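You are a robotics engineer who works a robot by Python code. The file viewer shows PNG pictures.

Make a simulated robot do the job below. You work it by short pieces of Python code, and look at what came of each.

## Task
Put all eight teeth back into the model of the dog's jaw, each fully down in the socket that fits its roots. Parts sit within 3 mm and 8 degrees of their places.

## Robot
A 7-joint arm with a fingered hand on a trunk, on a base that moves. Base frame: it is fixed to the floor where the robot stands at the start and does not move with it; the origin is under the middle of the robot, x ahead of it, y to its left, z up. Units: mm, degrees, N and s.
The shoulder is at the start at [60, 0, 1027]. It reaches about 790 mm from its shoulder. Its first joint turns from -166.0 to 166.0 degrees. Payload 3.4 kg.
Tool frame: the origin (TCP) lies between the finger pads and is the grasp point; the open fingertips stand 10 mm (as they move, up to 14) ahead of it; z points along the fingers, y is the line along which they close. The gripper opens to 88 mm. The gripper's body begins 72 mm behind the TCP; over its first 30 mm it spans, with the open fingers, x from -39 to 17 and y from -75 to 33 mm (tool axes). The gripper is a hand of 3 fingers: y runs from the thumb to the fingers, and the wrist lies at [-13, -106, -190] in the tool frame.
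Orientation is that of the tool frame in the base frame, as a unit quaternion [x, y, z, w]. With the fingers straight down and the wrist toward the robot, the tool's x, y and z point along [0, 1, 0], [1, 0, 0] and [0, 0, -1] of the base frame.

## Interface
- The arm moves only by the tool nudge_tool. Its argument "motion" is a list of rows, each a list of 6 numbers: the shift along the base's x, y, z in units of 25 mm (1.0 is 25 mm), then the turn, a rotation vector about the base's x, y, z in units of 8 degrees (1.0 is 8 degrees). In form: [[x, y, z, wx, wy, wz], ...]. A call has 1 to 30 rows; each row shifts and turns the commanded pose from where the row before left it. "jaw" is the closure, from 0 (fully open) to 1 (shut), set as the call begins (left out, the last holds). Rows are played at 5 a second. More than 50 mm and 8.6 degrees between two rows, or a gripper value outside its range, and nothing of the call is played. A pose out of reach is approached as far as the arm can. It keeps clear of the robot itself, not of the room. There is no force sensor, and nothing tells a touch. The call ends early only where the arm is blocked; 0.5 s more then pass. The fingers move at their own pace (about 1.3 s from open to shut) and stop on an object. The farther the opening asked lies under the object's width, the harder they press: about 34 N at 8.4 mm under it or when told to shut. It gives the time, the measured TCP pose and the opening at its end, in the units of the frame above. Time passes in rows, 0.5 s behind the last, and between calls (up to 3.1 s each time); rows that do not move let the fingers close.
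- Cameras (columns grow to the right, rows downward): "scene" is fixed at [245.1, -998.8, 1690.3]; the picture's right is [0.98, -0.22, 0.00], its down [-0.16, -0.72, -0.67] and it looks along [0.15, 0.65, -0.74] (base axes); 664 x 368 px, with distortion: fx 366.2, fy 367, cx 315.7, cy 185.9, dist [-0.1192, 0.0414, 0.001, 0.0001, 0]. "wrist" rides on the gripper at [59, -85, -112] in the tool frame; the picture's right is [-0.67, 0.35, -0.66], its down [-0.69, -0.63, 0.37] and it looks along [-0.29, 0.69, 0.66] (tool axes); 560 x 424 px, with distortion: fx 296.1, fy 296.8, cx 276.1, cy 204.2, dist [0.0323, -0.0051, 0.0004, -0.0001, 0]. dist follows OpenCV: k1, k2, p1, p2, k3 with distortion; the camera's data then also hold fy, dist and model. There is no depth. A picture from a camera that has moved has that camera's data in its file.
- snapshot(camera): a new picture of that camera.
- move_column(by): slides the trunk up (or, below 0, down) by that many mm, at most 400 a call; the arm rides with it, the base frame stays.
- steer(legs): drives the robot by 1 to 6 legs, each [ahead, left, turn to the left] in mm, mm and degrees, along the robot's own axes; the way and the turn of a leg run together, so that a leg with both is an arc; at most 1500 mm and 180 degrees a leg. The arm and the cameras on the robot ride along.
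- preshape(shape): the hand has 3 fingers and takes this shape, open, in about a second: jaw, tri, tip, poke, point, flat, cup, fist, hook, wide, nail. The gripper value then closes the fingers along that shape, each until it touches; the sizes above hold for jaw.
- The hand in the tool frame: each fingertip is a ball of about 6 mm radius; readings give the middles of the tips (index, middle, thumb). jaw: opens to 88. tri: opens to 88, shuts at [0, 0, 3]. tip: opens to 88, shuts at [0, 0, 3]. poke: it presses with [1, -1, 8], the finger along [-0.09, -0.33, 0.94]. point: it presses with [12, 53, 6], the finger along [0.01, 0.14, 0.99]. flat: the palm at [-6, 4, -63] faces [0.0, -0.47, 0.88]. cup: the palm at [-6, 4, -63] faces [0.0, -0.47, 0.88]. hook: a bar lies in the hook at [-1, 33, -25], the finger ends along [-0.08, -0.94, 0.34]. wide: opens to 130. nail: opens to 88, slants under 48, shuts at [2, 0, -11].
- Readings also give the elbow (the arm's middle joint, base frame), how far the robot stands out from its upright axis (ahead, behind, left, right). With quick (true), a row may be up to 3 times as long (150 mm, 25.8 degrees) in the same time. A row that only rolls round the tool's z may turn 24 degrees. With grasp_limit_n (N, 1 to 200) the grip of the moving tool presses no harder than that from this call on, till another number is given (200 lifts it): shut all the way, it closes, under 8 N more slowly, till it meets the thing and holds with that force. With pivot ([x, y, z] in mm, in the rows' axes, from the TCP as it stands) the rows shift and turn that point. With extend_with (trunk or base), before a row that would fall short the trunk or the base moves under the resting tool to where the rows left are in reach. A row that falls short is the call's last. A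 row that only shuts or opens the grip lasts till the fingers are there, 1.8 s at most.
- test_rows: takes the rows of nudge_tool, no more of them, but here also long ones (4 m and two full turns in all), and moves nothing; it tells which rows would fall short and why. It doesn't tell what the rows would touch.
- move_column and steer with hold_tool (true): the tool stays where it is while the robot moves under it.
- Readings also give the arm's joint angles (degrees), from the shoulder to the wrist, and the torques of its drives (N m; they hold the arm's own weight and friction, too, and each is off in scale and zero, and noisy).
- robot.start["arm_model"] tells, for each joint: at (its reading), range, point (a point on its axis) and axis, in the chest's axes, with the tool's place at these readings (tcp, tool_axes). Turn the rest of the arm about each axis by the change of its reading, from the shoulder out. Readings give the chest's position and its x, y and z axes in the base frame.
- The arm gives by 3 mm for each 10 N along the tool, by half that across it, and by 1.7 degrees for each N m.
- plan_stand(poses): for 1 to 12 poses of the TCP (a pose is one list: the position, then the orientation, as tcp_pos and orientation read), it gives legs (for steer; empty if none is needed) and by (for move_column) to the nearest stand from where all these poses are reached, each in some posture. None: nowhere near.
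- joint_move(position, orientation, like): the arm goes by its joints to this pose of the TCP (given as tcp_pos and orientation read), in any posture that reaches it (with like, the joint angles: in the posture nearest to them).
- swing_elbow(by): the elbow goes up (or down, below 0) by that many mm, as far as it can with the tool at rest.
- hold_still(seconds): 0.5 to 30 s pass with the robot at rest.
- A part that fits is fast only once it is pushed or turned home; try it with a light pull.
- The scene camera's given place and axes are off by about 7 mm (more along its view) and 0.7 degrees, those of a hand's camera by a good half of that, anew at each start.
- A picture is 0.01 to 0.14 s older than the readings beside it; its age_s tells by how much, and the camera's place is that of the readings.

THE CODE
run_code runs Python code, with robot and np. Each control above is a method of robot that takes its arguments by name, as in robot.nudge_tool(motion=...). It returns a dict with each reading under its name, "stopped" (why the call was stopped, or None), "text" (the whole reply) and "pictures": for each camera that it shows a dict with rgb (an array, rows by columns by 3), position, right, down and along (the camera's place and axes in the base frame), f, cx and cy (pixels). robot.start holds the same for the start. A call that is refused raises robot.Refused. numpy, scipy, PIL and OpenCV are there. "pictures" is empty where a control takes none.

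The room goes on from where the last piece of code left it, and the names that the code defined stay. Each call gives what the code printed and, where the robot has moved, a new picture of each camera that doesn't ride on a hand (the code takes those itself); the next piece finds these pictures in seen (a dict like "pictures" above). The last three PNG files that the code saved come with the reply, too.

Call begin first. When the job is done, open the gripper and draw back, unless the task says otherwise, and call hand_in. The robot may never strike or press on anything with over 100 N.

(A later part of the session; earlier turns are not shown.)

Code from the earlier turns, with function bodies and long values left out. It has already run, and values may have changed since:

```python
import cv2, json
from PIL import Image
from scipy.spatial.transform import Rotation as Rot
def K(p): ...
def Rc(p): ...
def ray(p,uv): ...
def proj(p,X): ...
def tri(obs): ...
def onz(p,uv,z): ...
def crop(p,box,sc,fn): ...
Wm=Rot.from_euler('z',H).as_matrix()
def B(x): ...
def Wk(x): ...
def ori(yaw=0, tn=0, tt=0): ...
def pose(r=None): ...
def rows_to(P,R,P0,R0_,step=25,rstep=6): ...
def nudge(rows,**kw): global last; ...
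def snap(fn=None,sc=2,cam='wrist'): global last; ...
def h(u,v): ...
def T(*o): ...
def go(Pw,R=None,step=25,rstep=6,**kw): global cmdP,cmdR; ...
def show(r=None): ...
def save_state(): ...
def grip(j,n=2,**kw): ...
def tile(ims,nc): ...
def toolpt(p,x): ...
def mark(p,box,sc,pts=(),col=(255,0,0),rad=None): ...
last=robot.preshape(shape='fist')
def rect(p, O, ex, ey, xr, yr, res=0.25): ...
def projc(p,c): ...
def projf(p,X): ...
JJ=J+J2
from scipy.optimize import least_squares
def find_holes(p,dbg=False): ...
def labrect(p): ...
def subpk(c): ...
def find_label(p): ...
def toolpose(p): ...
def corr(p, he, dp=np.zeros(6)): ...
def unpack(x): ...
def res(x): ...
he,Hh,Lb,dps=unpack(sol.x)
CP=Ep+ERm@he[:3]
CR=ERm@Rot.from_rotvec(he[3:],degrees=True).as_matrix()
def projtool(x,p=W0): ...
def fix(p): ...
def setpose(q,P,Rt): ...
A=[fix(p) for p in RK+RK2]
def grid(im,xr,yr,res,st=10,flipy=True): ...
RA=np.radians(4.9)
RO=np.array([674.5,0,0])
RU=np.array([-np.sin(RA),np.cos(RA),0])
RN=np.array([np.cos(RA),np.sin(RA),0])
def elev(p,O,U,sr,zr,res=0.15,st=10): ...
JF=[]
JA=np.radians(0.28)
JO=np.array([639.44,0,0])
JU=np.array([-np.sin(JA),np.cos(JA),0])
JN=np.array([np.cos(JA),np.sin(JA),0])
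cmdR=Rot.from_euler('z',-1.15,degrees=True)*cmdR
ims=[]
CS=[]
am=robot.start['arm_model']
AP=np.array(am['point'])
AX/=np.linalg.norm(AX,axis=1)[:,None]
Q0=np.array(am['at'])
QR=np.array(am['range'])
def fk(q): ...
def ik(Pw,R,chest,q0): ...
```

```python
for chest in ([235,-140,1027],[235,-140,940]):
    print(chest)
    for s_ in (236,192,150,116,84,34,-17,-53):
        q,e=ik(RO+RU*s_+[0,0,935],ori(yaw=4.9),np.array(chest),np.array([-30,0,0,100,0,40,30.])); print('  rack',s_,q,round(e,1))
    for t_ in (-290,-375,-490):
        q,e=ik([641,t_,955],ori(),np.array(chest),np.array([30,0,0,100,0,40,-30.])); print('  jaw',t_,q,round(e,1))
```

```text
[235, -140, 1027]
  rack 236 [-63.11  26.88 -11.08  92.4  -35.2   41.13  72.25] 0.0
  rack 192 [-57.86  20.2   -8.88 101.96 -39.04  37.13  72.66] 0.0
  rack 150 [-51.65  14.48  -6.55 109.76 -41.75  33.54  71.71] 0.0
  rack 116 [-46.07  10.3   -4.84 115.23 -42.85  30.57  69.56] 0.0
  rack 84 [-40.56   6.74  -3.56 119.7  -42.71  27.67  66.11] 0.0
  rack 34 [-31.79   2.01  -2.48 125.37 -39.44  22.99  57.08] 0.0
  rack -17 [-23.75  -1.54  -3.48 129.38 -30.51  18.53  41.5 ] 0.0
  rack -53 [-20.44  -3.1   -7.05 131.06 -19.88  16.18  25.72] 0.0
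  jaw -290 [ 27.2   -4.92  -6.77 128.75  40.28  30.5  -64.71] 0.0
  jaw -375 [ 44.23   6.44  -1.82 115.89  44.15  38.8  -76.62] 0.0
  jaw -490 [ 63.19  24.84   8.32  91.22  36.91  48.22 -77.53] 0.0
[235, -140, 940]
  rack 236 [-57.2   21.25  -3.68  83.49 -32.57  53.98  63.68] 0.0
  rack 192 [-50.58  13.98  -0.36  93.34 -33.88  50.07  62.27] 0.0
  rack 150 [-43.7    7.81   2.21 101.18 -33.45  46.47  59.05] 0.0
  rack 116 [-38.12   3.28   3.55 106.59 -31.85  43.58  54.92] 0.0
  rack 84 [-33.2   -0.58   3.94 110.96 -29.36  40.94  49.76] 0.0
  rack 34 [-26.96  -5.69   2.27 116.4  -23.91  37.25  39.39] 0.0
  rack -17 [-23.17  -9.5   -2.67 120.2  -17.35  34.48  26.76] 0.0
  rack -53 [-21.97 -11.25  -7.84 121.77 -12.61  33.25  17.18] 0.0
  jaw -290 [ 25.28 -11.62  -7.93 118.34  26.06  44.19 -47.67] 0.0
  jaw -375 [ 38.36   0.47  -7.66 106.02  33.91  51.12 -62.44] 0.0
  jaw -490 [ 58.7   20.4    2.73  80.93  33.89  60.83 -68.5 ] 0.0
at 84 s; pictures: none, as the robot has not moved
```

```python
go([640,-330,1040],ori()); go([520,-330,1060],ori())
last=robot.steer(legs=[[100,-8,0]]); print(last['text'])
cmdP,cmdR=pose()
print(Wk(last['chest position']))
ZG=946.22
HT=np.r_[-258.0,Hh[:,1]]; HL=np.array([22.6,7.2,8.21,5.25,10.22,6.72,12.67,8.21,19.15,14.12,5.48,11.95,10.74])
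HX=np.vstack([[Hh[0,0]-0.16,-258.0,ZG],Hh])
# label template from a corrected picture
def labrect(p): return cv2.cvtColor(rect(p,[600,0,895.48],[0,-1,0],[-1,0,0],(300,490),(-24,20),0.25),cv2.COLOR_RGB2GRAY).astype(np.float32)
LT=labrect(JF[5]); LC=[(int((t-300)/.25),int((24-3.5)/.25)) for t in (345,360,385,410,436,459)]
LX=np.array([[600-(-24+y*.25),-(300+x*.25),895.48] for x,y in LC])
def find_label(p):
    im=labrect(p); out={}; a,b,m=48,46,20
    for k,(x,y) in enumerate(LC):
        c=cv2.matchTemplate(im[y-b-m:y+b+m+1,x-a-m:x+a+m+1],LT[y-b:y+b+1,x-a:x+a+1],cv2.TM_CCOEFF_NORMED)
        r=subpk(c)
        if r and r[2]>0.95:
            out[k]=projf(p,B([600-(-24+(y+r[1]-m)*.25),-(300+(x+r[0]-m)*.25),895.48]))
    return out
def loc(p,verbose=True,skip=()):
    q=fix(p); hs={k:v for k,v in find_holes(q).items() if k not in skip}; lb=find_label(q)
    if len(hs)+len(lb)==0: print('no features'); return q
    X=np.array([HX[k] for k in hs]+[LX[k] for k in lb])@Wm.T; uv=np.array([v[0] for v in hs.values()]+list(lb.values()))
    def mk(x): return setpose(q,q['P']+x[:3],Rot.from_rotvec(x[3:],degrees=True).as_matrix()@q['Rt'])
    def f(x): return np.r_[((projf(mk(x),X)-uv)/0.12).ravel(),x[:3]/1.5,x[3:]/0.12]
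    s_=least_squares(f,np.zeros(6),loss='soft_l1'); o=mk(s_.x)
    sd=np.sqrt(np.diag(np.linalg.inv(s_.jac.T@s_.jac)))
    if verbose: print('loc',Wk(o['P']),'vs reading',Wk(s_.x[:3]),Wk(s_.x[3:]),'sd',sd[:3],'rms px %.2f'%(0.12*np.sqrt(np.mean(s_.fun[:-6]**2))),list(hs),list(lb))
    return o
for t_ in (-340,-420):
    go([630,t_,1010],ori()); show(); q=loc(snap('a.png'))
for p in CS: loc(p)
```

```text
clock: 89.9
tcp_pos: [459.4, -538.5, 1059.0]
orientation: [0.825, 0.565, 0.001, -0.001]
grip_width: 0.1
shape: fist
fingertips: [[3.5, -5.6, -49.4], [-7.8, -6.2, -48.4], [15.3, 15.5, -15.7]]
joint angles: [54.2, -7.9, 10.0, 111.4, 33.3, 52.8, -58.5]
joint torques: [-0.08, -4.53, -0.25, -5.68, 0.3, -0.16, 0.09]
elbow: [230.1, -230.3, 1287.7]
trunk travel left (down, up): [-500.0, 90.0]
robot x, y, heading: [165.2, -210.4, -21.1]
stands out: [426.0, 264.0, 280.0, 281.0]
chest position: [166.7, -212.8, 1025.9]
chest axes: [[0.9343, -0.3565, 0.0004], [0.3565, 0.9343, -0.0003], [-0.0003, 0.0004, 1.0]]
[ 232.37 -138.12 1025.9 ]
t 90.7 W [ 630.14 -339.29 1008.7 ] err [ 0.14  0.71 -1.3 ] roterr [0.16 0.03 0.01] grip 0.1 stop None q [52.9, -3.9, 9.7, 116.6, 36.6, 44.6, -64.0]
loc [ 630.81 -338.54 1010.11] vs reading [0.24 0.29 0.69] [ 0.03 -0.03 -0.05] sd [0.13 0.06 0.14] rms px 0.04 [12, 10, 11, 9, 7, 8, 5, 6, 3, 4, 1, 2] [0, 1, 2, 3, 4]
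t 92.0 W [ 629.51 -418.69 1009.7 ] err [-0.49  1.31 -0.3 ] roterr [0.16 0.03 0.01] grip 0.1 stop None q [56.5, 8.5, 4.8, 102.4, 36.6, 50.6, -70.6]
loc [ 629.56 -419.01 1010.16] vs reading [ 0.04 -0.19  0.27] [ 0.05 -0.01 -0.01] sd [0.09 0.09 0.06] rms px 0.03 [12, 10, 11, 9, 6, 7, 8, 5, 2, 3, 4, 1] [0, 1, 2, 3, 4, 5]
loc [ 682.95 -293.97  983.51] vs reading [-0.48  0.1  -0.24] [-0.07 -0.09  0.03] sd [0.06 0.12 0.27] rms px 0.04 [6, 7, 3, 4, 5, 1, 2] [0]
loc [ 683.27 -320.17  983.92] vs reading [ 0.38  0.25 -0.24] [-0.03 -0.02  0.04] sd [0.05 0.07 0.18] rms px 0.03 [8, 5, 6, 7, 2, 3, 4, 1] [0, 1]
loc [ 683.23 -348.93  984.44] vs reading [-0.94 -0.21  0.34] [-0.06 -0.06  0.07] sd [0.04 0.05 0.13] rms px 0.03 [8, 9, 5, 6, 7, 1, 2, 3, 4] [0, 1, 2]
at 92 s; pictures: scene, a.png
```

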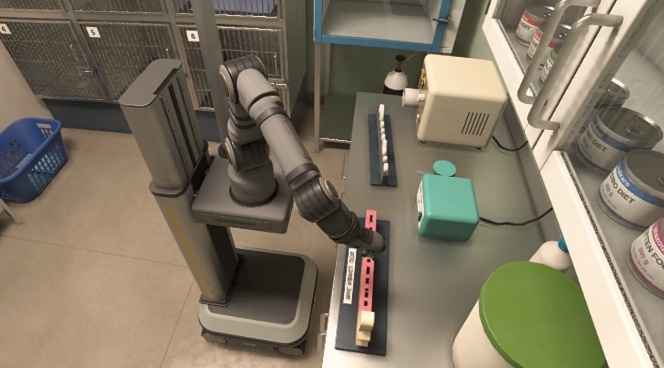

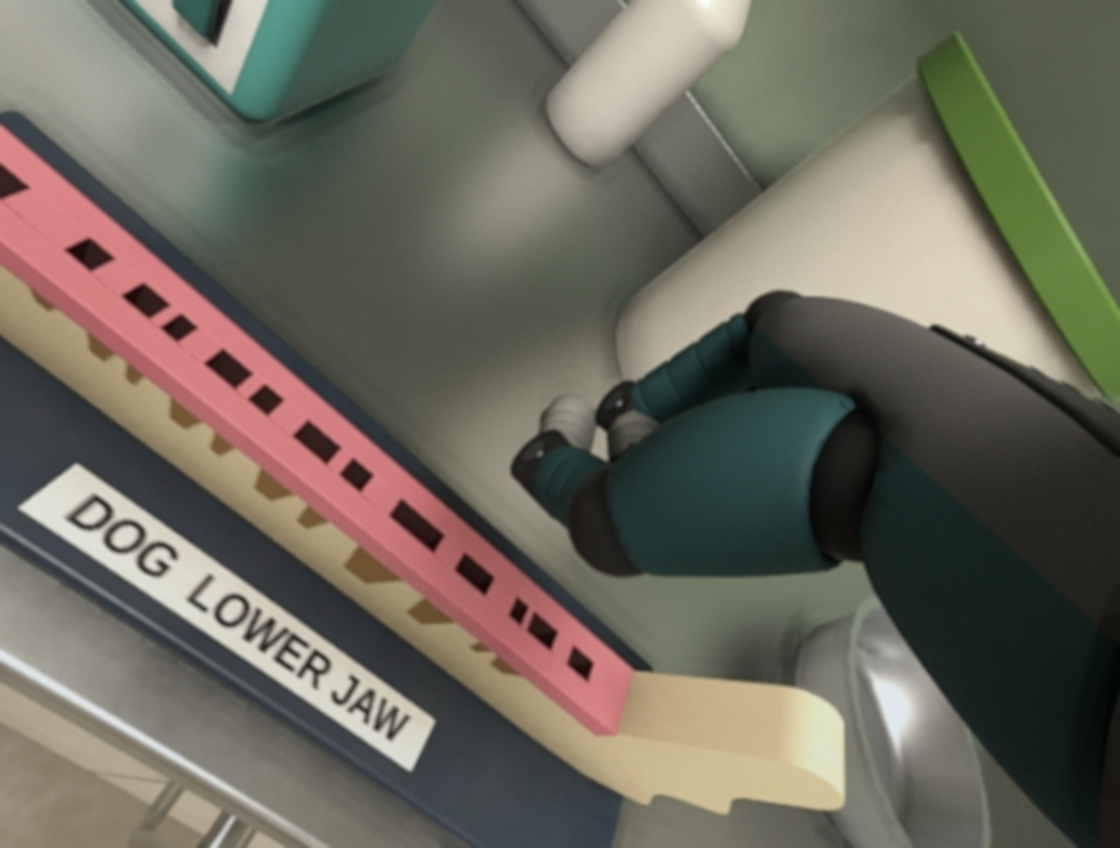

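```python
go([630,-300,1040],ori()); go([660,-100,1040],ori())
TV=[];ims=[]
for s_ in (-90,-10,70,135):
    P=RO+RU*s_+RN*42+[0,0,1005]
    go(P,ori(yaw=4.9,tt=20)); show(); p=snap(); q=fix(p); TV.append(q); c=Wk(q['position'])-RO; print('cam',c@RN,c@RU,c[2])
    ims.append(grid(rect(q,RO+[0,0,930],-RU,-RN,(-s_-62-90,-s_-62+90),(-16,16),0.12),(-s_-62-90,-s_-62+90),(-16,16),0.12))
Image.fromarray(np.vstack(ims)).save('a.png'); crop(TV[-1],(0,0,560,424),2,'b.png')
```

```text
t 98.5 W [ 723.85  -85.63 1006.  ] err [-0.18  0.45  1.  ] roterr [ 0.19  0.29 -0.09] grip 0.1 stop None q [45.5, 23.4, 62.9, 92.8, -26.3, 60.8, 17.7]
cam 0.9209635597584593 -28.542248981683095 1138.1631247198734
t 99.8 W [ 715.14   -6.21 1005.6 ] err [-2.06  0.17  0.6 ] roterr [ 0.03  0.25 -0.06] grip 0.1 stop None q [31.9, 25.2, 61.5, 90.5, -31.1, 63.2, 30.6]
cam -0.7153410137214172 51.67043556503632 1137.2073603284312
t 101.1 W [ 708.14   75.17 1002.5 ] err [-2.23  1.84 -2.5 ] roterr [ 0.03  0.25 -0.06] grip 0.1 stop None q [14.6, 30.0, 57.0, 83.8, -36.5, 67.0, 42.1]
cam -0.2637441544109811 132.5516445096427 1135.1699379167408
t 102.2 W [ 703.33  138.73 1004.8 ] err [-1.48  0.64 -0.2 ] roterr [-0.08  0.32 -0.14] grip 0.1 stop None q [0.6, 36.7, 54.6, 73.6, -42.0, 72.7, 49.4]
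cam -0.5422085622463714 197.73747222940503 1137.3029000843571
at 102 s; pictures: scene, a.png, b.png
```

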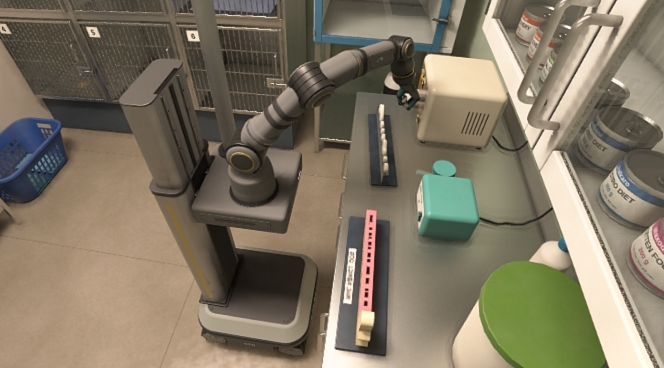

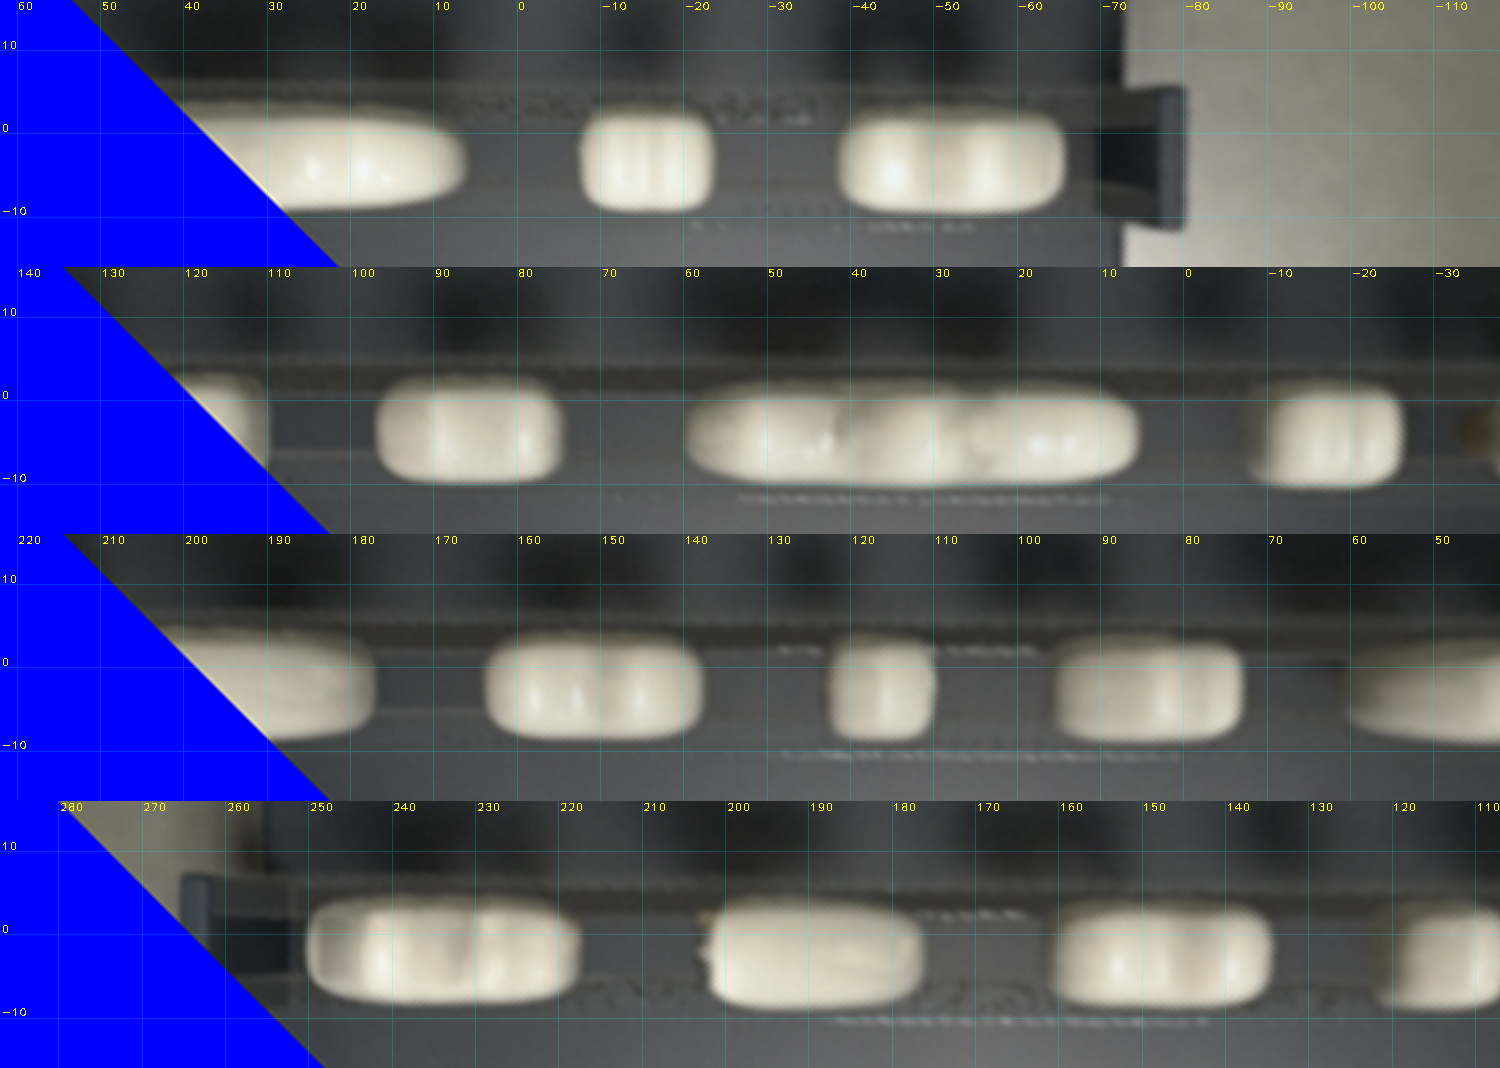

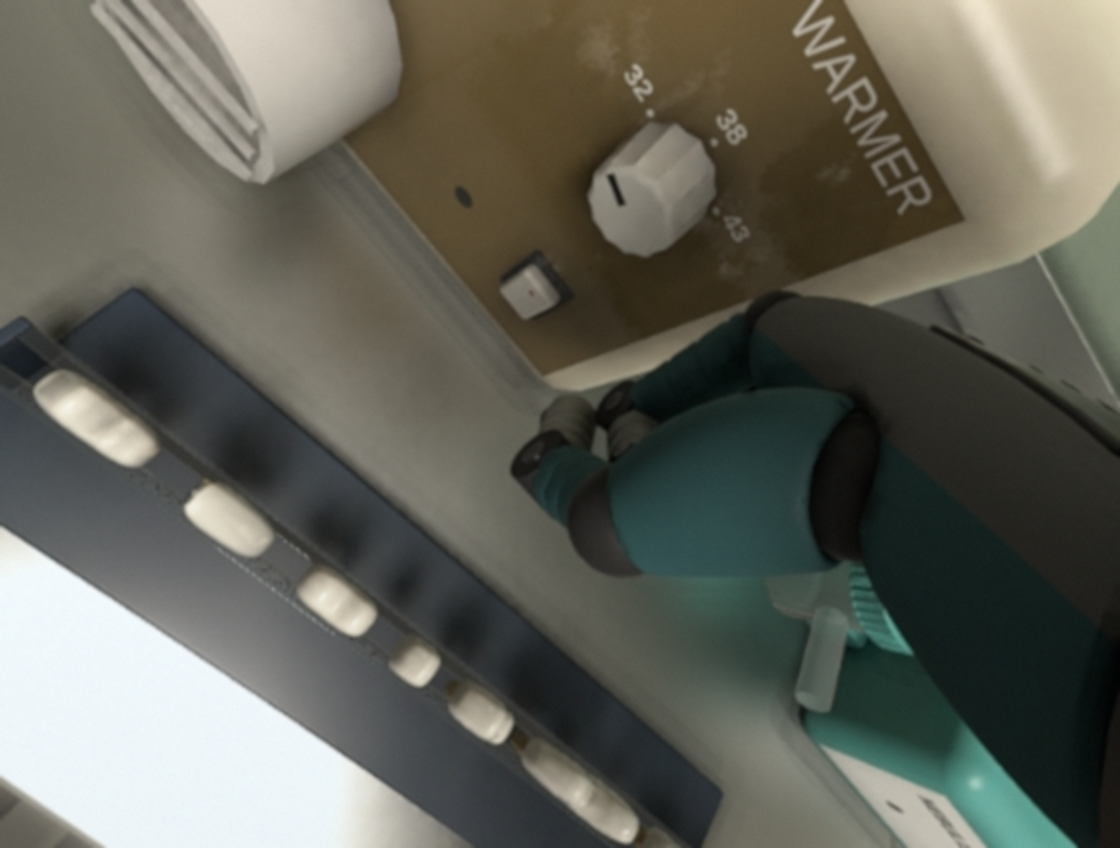

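```python
RA=np.radians(4.7); RO=np.array([671.3,0,0]); RU=np.array([-np.sin(RA),np.cos(RA),0]); RN=np.array([np.cos(RA),np.sin(RA),0])
for i,q in enumerate(A): c=Wk(q['position'])-RO; print(i,c@RN,c@RU,c[2])
Image.fromarray(np.vstack([elev(A[i],RO,RU,(55,265),(890,985)) for i in (3,2)])).save('a.png')
Image.fromarray(np.vstack([elev(A[i],RO,RU,(-30,180),(890,970)) for i in (4,1)])).save('b.png')
Image.fromarray(np.vstack([elev(A[i],RO,RU,(-90,120),(890,970)) for i in (5,0)])).save('c.png')
```

```text
0 -177.18777639447092 -24.140141008794547 1149.603222260962
1 -168.3279787419761 74.5377010888946 1149.0064629193062
2 -168.75569799764958 175.18104652479516 1148.986215967774
3 -177.56727301796212 188.0529403838073 1039.0761187215965
4 -174.26443540575215 95.52135390504833 1037.7559553730093
5 -176.52868782818675 5.645619753584533 1038.4524103930796
6 -142.87437366289248 133.54509353143922 1140.7962736679906
at 102 s; pictures: a.png, b.png, c.png
```

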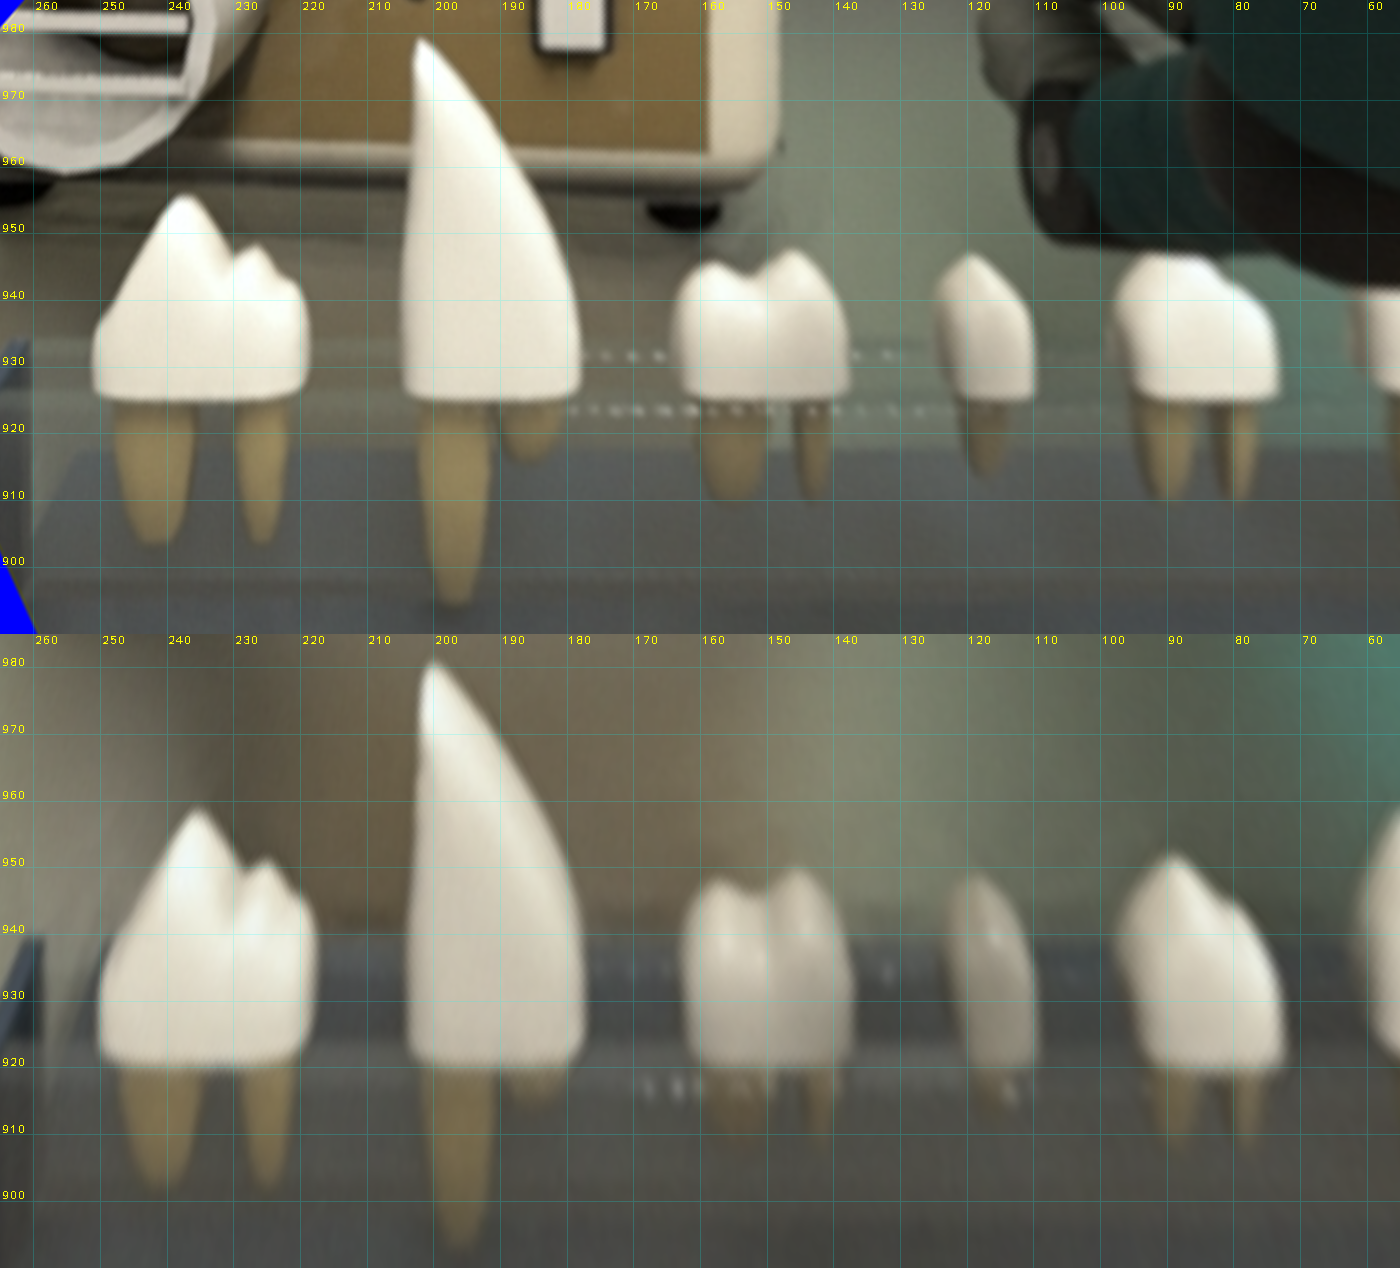

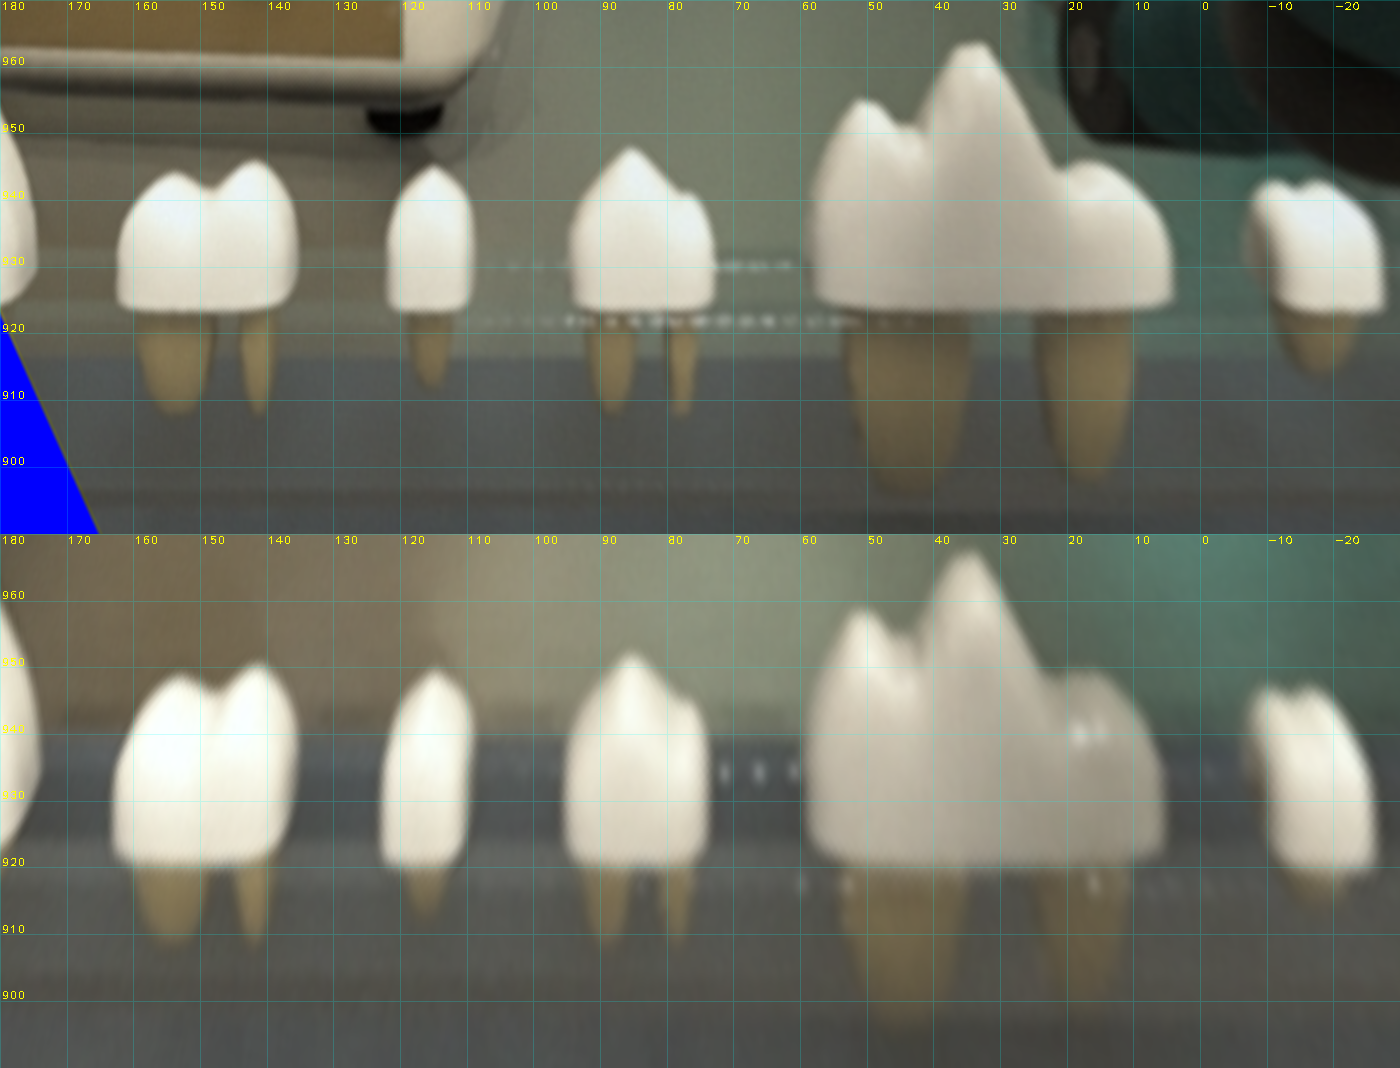

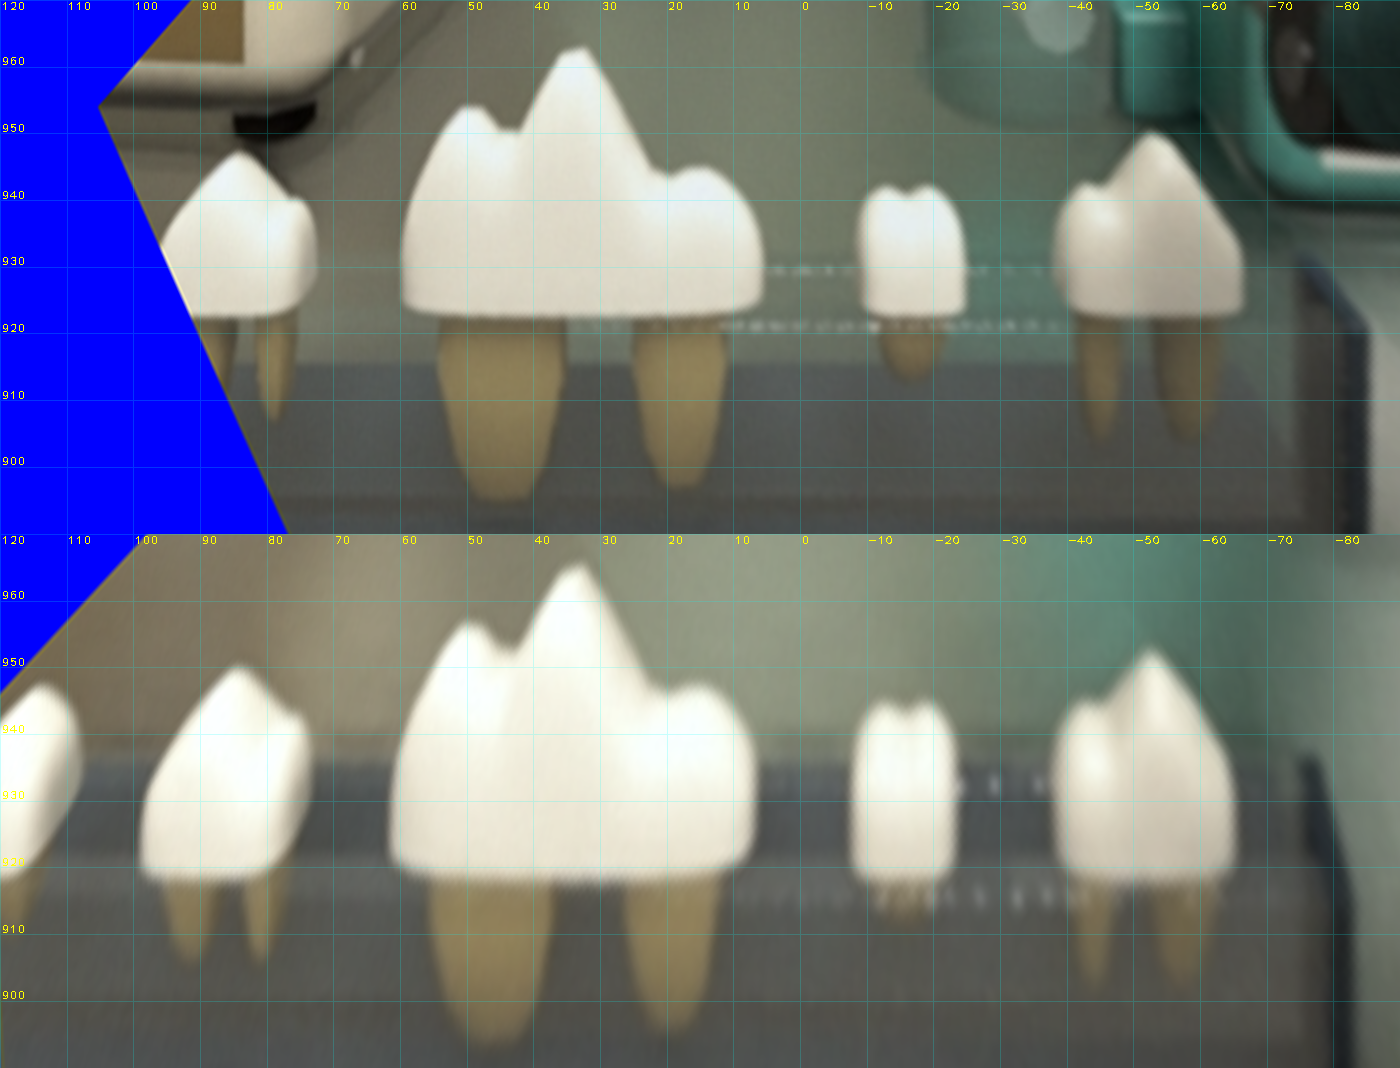

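```python
ZB=927.5
# s: crown centre in the rack, half length, height; roots (s, half width, length); holes; flip
TE={
 'P4':dict(s=234.3,a=16.3,h=28,roots=[(241.5,6,23),(225.7,4,23)],holes=[6,7],flip=False),
 'C': dict(s=190.8,a=13.4,h=51,roots=[(196.6,5.4,32),(185.2,4.6,11)],holes=[0],flip=True),
 'M2':dict(s=149.2,a=13,h=18.5,roots=[(153.8,5.7,18),(141.6,2.5,18)],holes=[11,10],flip=True),
 'P1':dict(s=115.6,a=6.4,h=17.5,roots=[(115.6,3.3,14)],holes=[1],flip=False),
 'P2':dict(s=84.5,a=11,h=20.5,roots=[(88.8,3.8,18),(78.3,2.3,18)],holes=[2,3],flip=False),
 'M1':dict(s=32.5,a=27,h=36,roots=[(44.6,9.3,30),(18.2,6.8,28)],holes=[8,9],flip=False),
 'M3':dict(s=-15.9,a=8,h=14.5,roots=[(-15.9,5,12)],holes=[12],flip=False),
 'P3':dict(s=-51.8,a=13.8,h=22.5,roots=[(-57.3,4.8,21),(-44.1,3.1,21)],holes=[4,5],flip=True)}
def sync(q,g=1.0):
    global cmdP,cmdR
    cmdP=cmdP+g*(q['P']-cmdP)
    cmdR=Rot.from_rotvec(g*(Rot.from_matrix(q['Rt'])*cmdR.inv()).as_rotvec())*cmdR
def err(q,Pw,R): return Wk(q['P'])-Pw,Wk((Rot.from_matrix(q['Rt'])*R.inv()).as_rotvec(degrees=True))
def toolrect(p,y=0,xr=(-35,35),zr=(-35,50),res=0.1,gam=1.0,g=True):
    q=setpose(p,np.zeros(3),Wm.copy())   # work frame = tool frame
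    im=rect(q,[0,y,0],[-1,0,0],[0,0,1],xr,zr,res)
    if gam!=1: im=np.clip(255*(im/255.)**gam,0,255).astype(np.uint8)
    if not g: return im
    return grid(im,xr,zr,res,10)
def hs(ims,fn): Image.fromarray(np.hstack([np.array(i) for i in ims])).save(fn)
RY=ori(yaw=4.7)
go(RO+RU*100+[0,0,1030],RY); go(RO+RU*32.5+[0,0,1010],RY)
last=robot.preshape(shape='tri'); grip(0.62,4); show()
q=fix(snap()); print(err(q,RO+RU*32.5+[0,0,1010],RY)); sync(q,0.7)
Pg=RO+RU*32.5+[0,0,ZB+10+2.7]
go(Pg+[0,0,38],RY,step=15); show(); q=fix(snap('a.png')); print(err(q,Pg,RY),last['fingertips']); sync(q,0.5)
```

```text
t 107.7 W [ 668.41   33.8  1010.4 ] err [-0.22  1.41  0.4 ] roterr [ 0.    0.   -0.33] grip 32.1 stop None q [24.3, -8.3, 49.6, 117.9, -13.1, 33.7, 31.7]
(array([-0.02,  1.57,  0.14]), array([-0.05, -0.  , -0.3 ]))
t 109.5 W [669.49  32.4  978.7 ] err [0.86 0.01 0.5 ] roterr [-0.16 -0.04  0.15] grip 32.1 stop None q [26.3, -4.6, 52.9, 121.4, -21.4, 28.5, 38.9]
(array([ 1.42, -0.28, 37.9 ]), array([-0.11, -0.05,  0.19])) [[6.8, 22.1, 5.2], [-8.1, 22.8, 4.6], [0.0, -23.8, 2.0]]
at 110 s; pictures: scene, a.png
```

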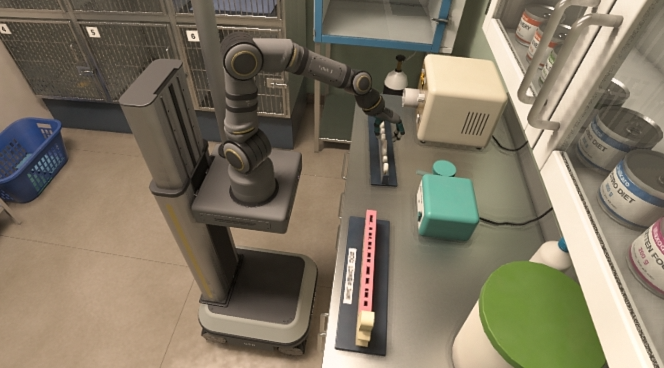

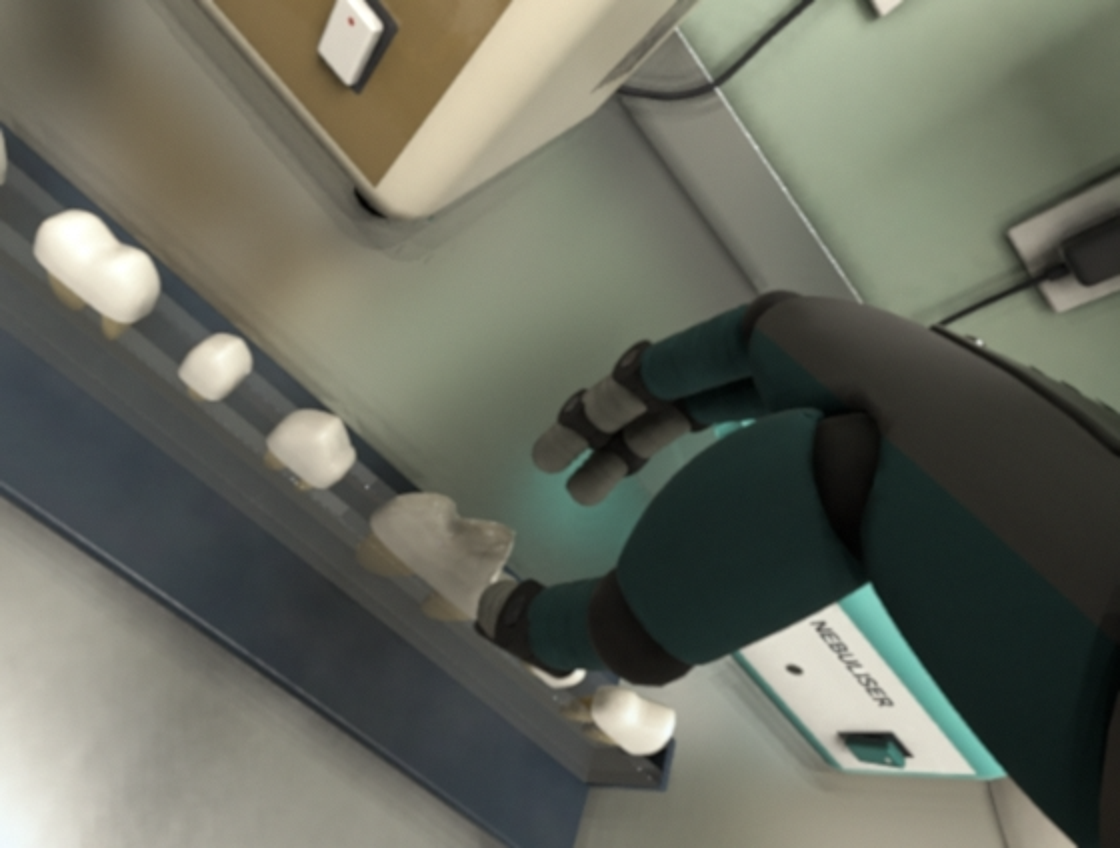

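```python
go(Pg+[0,0,15],RY,step=12); q=fix(snap()); print(err(q,Pg,RY)); sync(q,0.5)
go(Pg,RY,step=8); show(); q0=fix(snap('a.png')); print(err(q0,Pg,RY),last['fingertips'])
hs([toolrect(q0,gam=0.7)],'b.png')
```

```text
(array([-0.05, -0.56, 15.85]), array([-0.13,  0.02,  0.2 ]))
t 111.3 W [667.06  32.31 939.5 ] err [-1.58 -0.08 -0.7 ] roterr [-0.1   0.06  0.15] grip 32.1 stop None q [26.8, 1.7, 55.5, 125.3, -40.2, 24.3, 56.4]
(array([-0.55, -0.06, -1.01]), array([-0.07,  0.06,  0.16])) [[6.8, 22.1, 5.2], [-8.1, 22.8, 4.6], [0.3, -22.7, 2.1]]
at 111 s; pictures: scene, a.png, b.png
```

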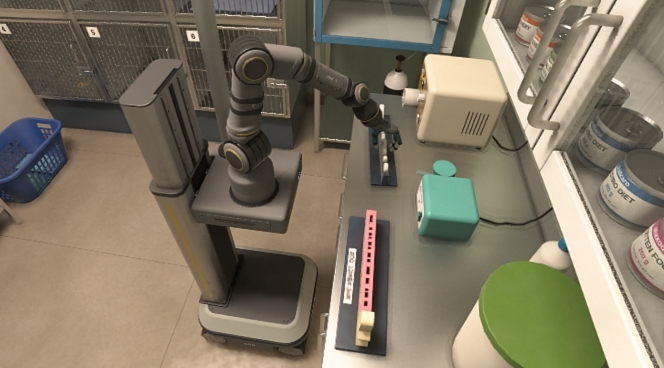

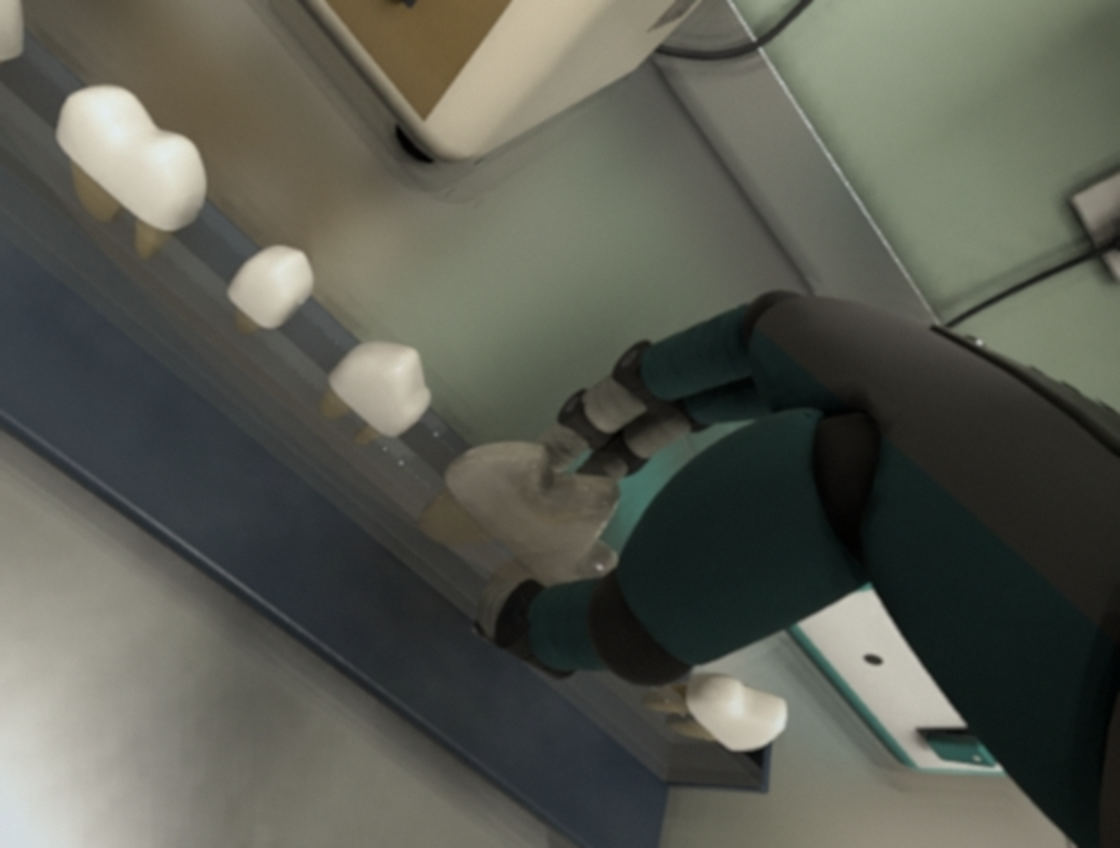

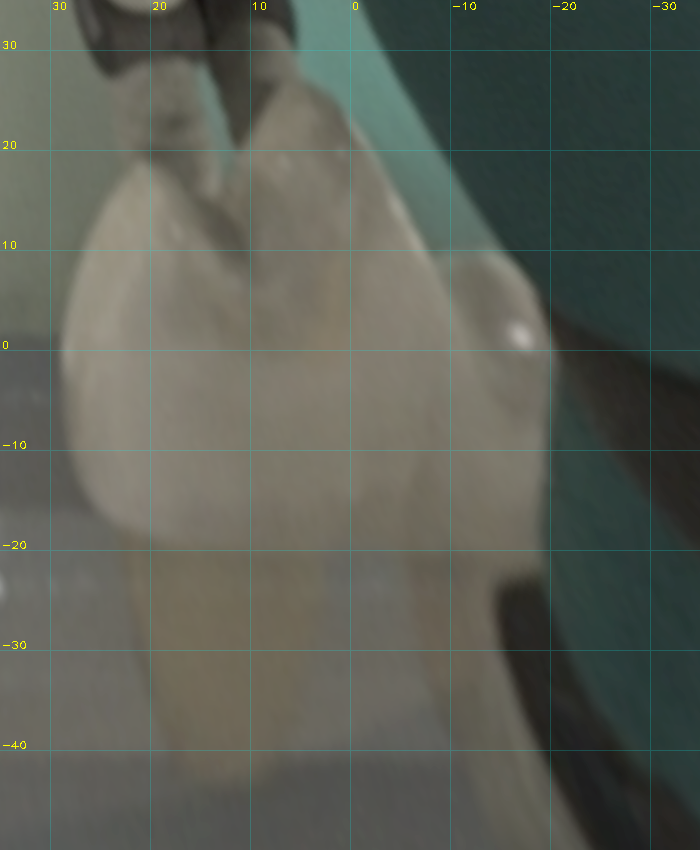

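```python
grip(0.84,3); print(last['grip_width'],last['fingertips'])
grip(0.96,6,grasp_limit_n=10); print(last['grip_width'],last['fingertips']); q1=fix(snap())
go(Pg+[0,0,8],RY,step=4); show(); q2=fix(snap()); print(last['fingertips'])
hs([toolrect(q,gam=0.7,res=0.125) for q in (q0,q1,q2)],'b.png')
```

```text
15.7 [[7.0, 13.2, 3.0], [-7.6, 12.1, 4.1], [0.0, -14.0, 2.0]]
9.7 [[6.0, 10.6, 2.9], [-7.0, 10.3, 2.9], [-0.2, -9.8, 1.9]]
t 115.5 W [667.34  32.42 947.  ] err [-1.3   0.03 -1.2 ] roterr [-0.16 -0.04  0.15] grip 9.6 stop None q [27.2, 0.1, 55.5, 124.7, -35.4, 24.8, 52.1]
[[6.0, 10.6, 2.9], [-7.0, 10.3, 2.9], [-0.2, -9.8, 1.9]]
at 115 s; pictures: scene, b.png
```

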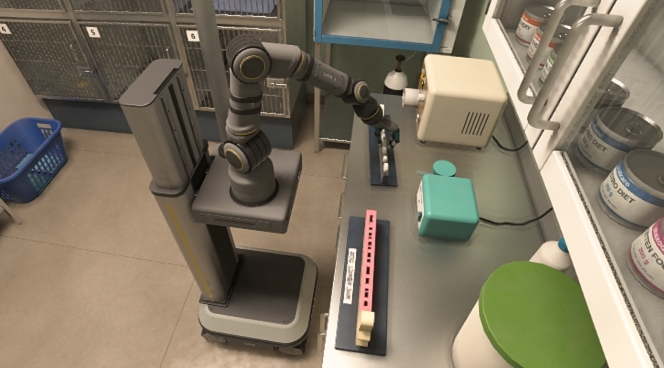

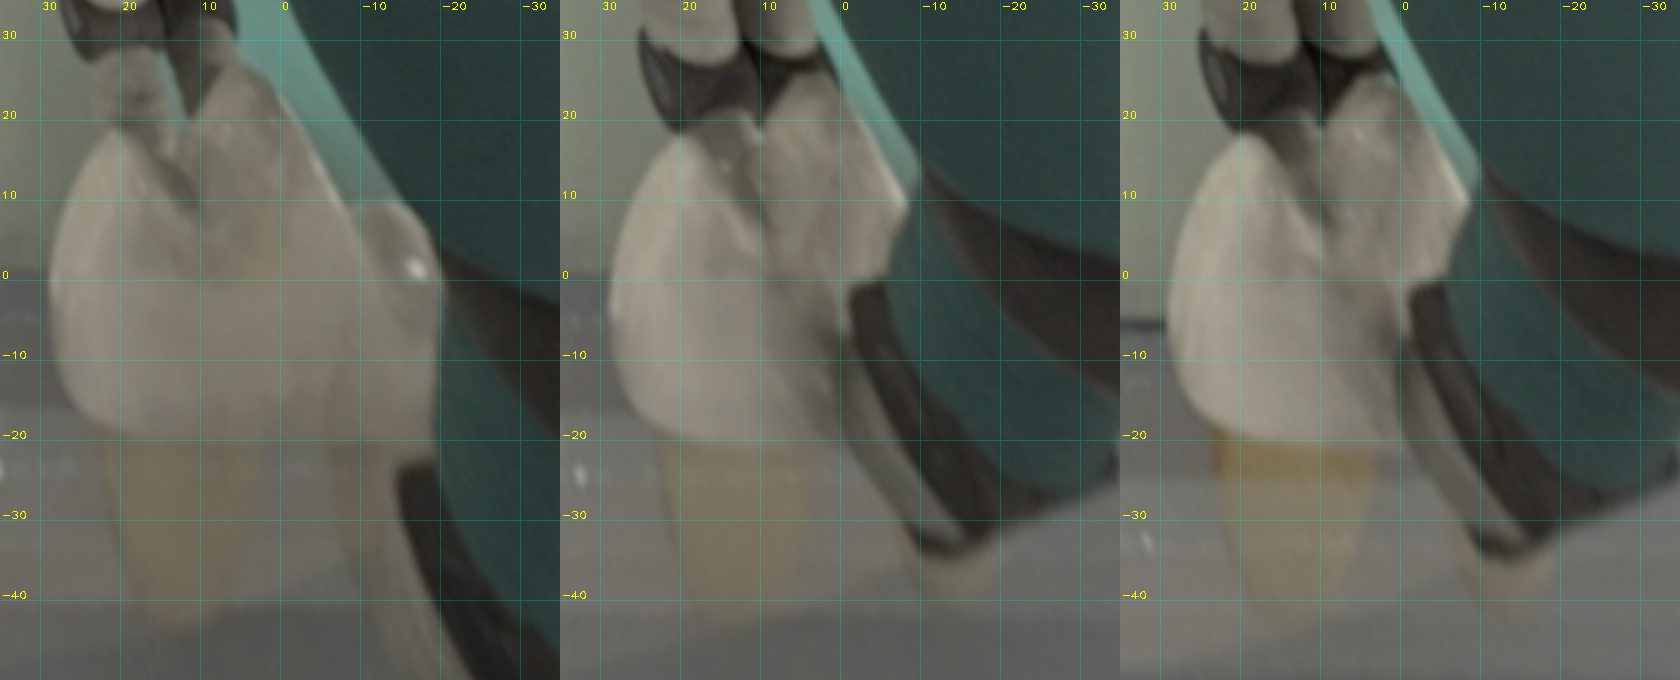

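```python
go(Pg+[0,0,40],RY,step=8); go(Pg+[0,0,85],RY,step=20); q3=fix(snap()); print(last['grip_width'],last['fingertips'])
RJ=ori(yaw=0.28)
go([641.5,-420,1025],RJ,step=25); show(); q4=loc(snap('a.png')); print(last['grip_width'],last['fingertips']); sync(q4)
hs([toolrect(q,gam=0.7,res=0.125) for q in (q0,q3,q4)],'b.png')
```

```text
9.4 [[6.0, 10.6, 2.9], [-7.2, 9.4, 2.8], [0.9, -9.8, 1.8]]
t 122.5 W [ 642.52 -421.26 1025.9 ] err [ 1.02 -1.26  0.9 ] roterr [-0.22 -0.12  0.14] grip 9.0 stop None q [31.5, 10.4, -21.6, 98.0, 40.7, 54.4, -71.1]
loc [ 642.45 -421.51 1025.7 ] vs reading [-0.11 -0.44 -0.04] [ 0.07 -0.04 -0.06] sd [0.09 0.09 0.07] rms px 0.03 [11, 12, 9, 10, 8, 7, 4, 5, 6, 2, 3, 1] [0, 1, 2, 3, 4, 5]
9.0 [[7.6, 9.6, 3.8], [-7.2, 9.4, 2.8], [0.2, -9.6, 1.9]]
at 123 s; pictures: scene, a.png, b.png
```

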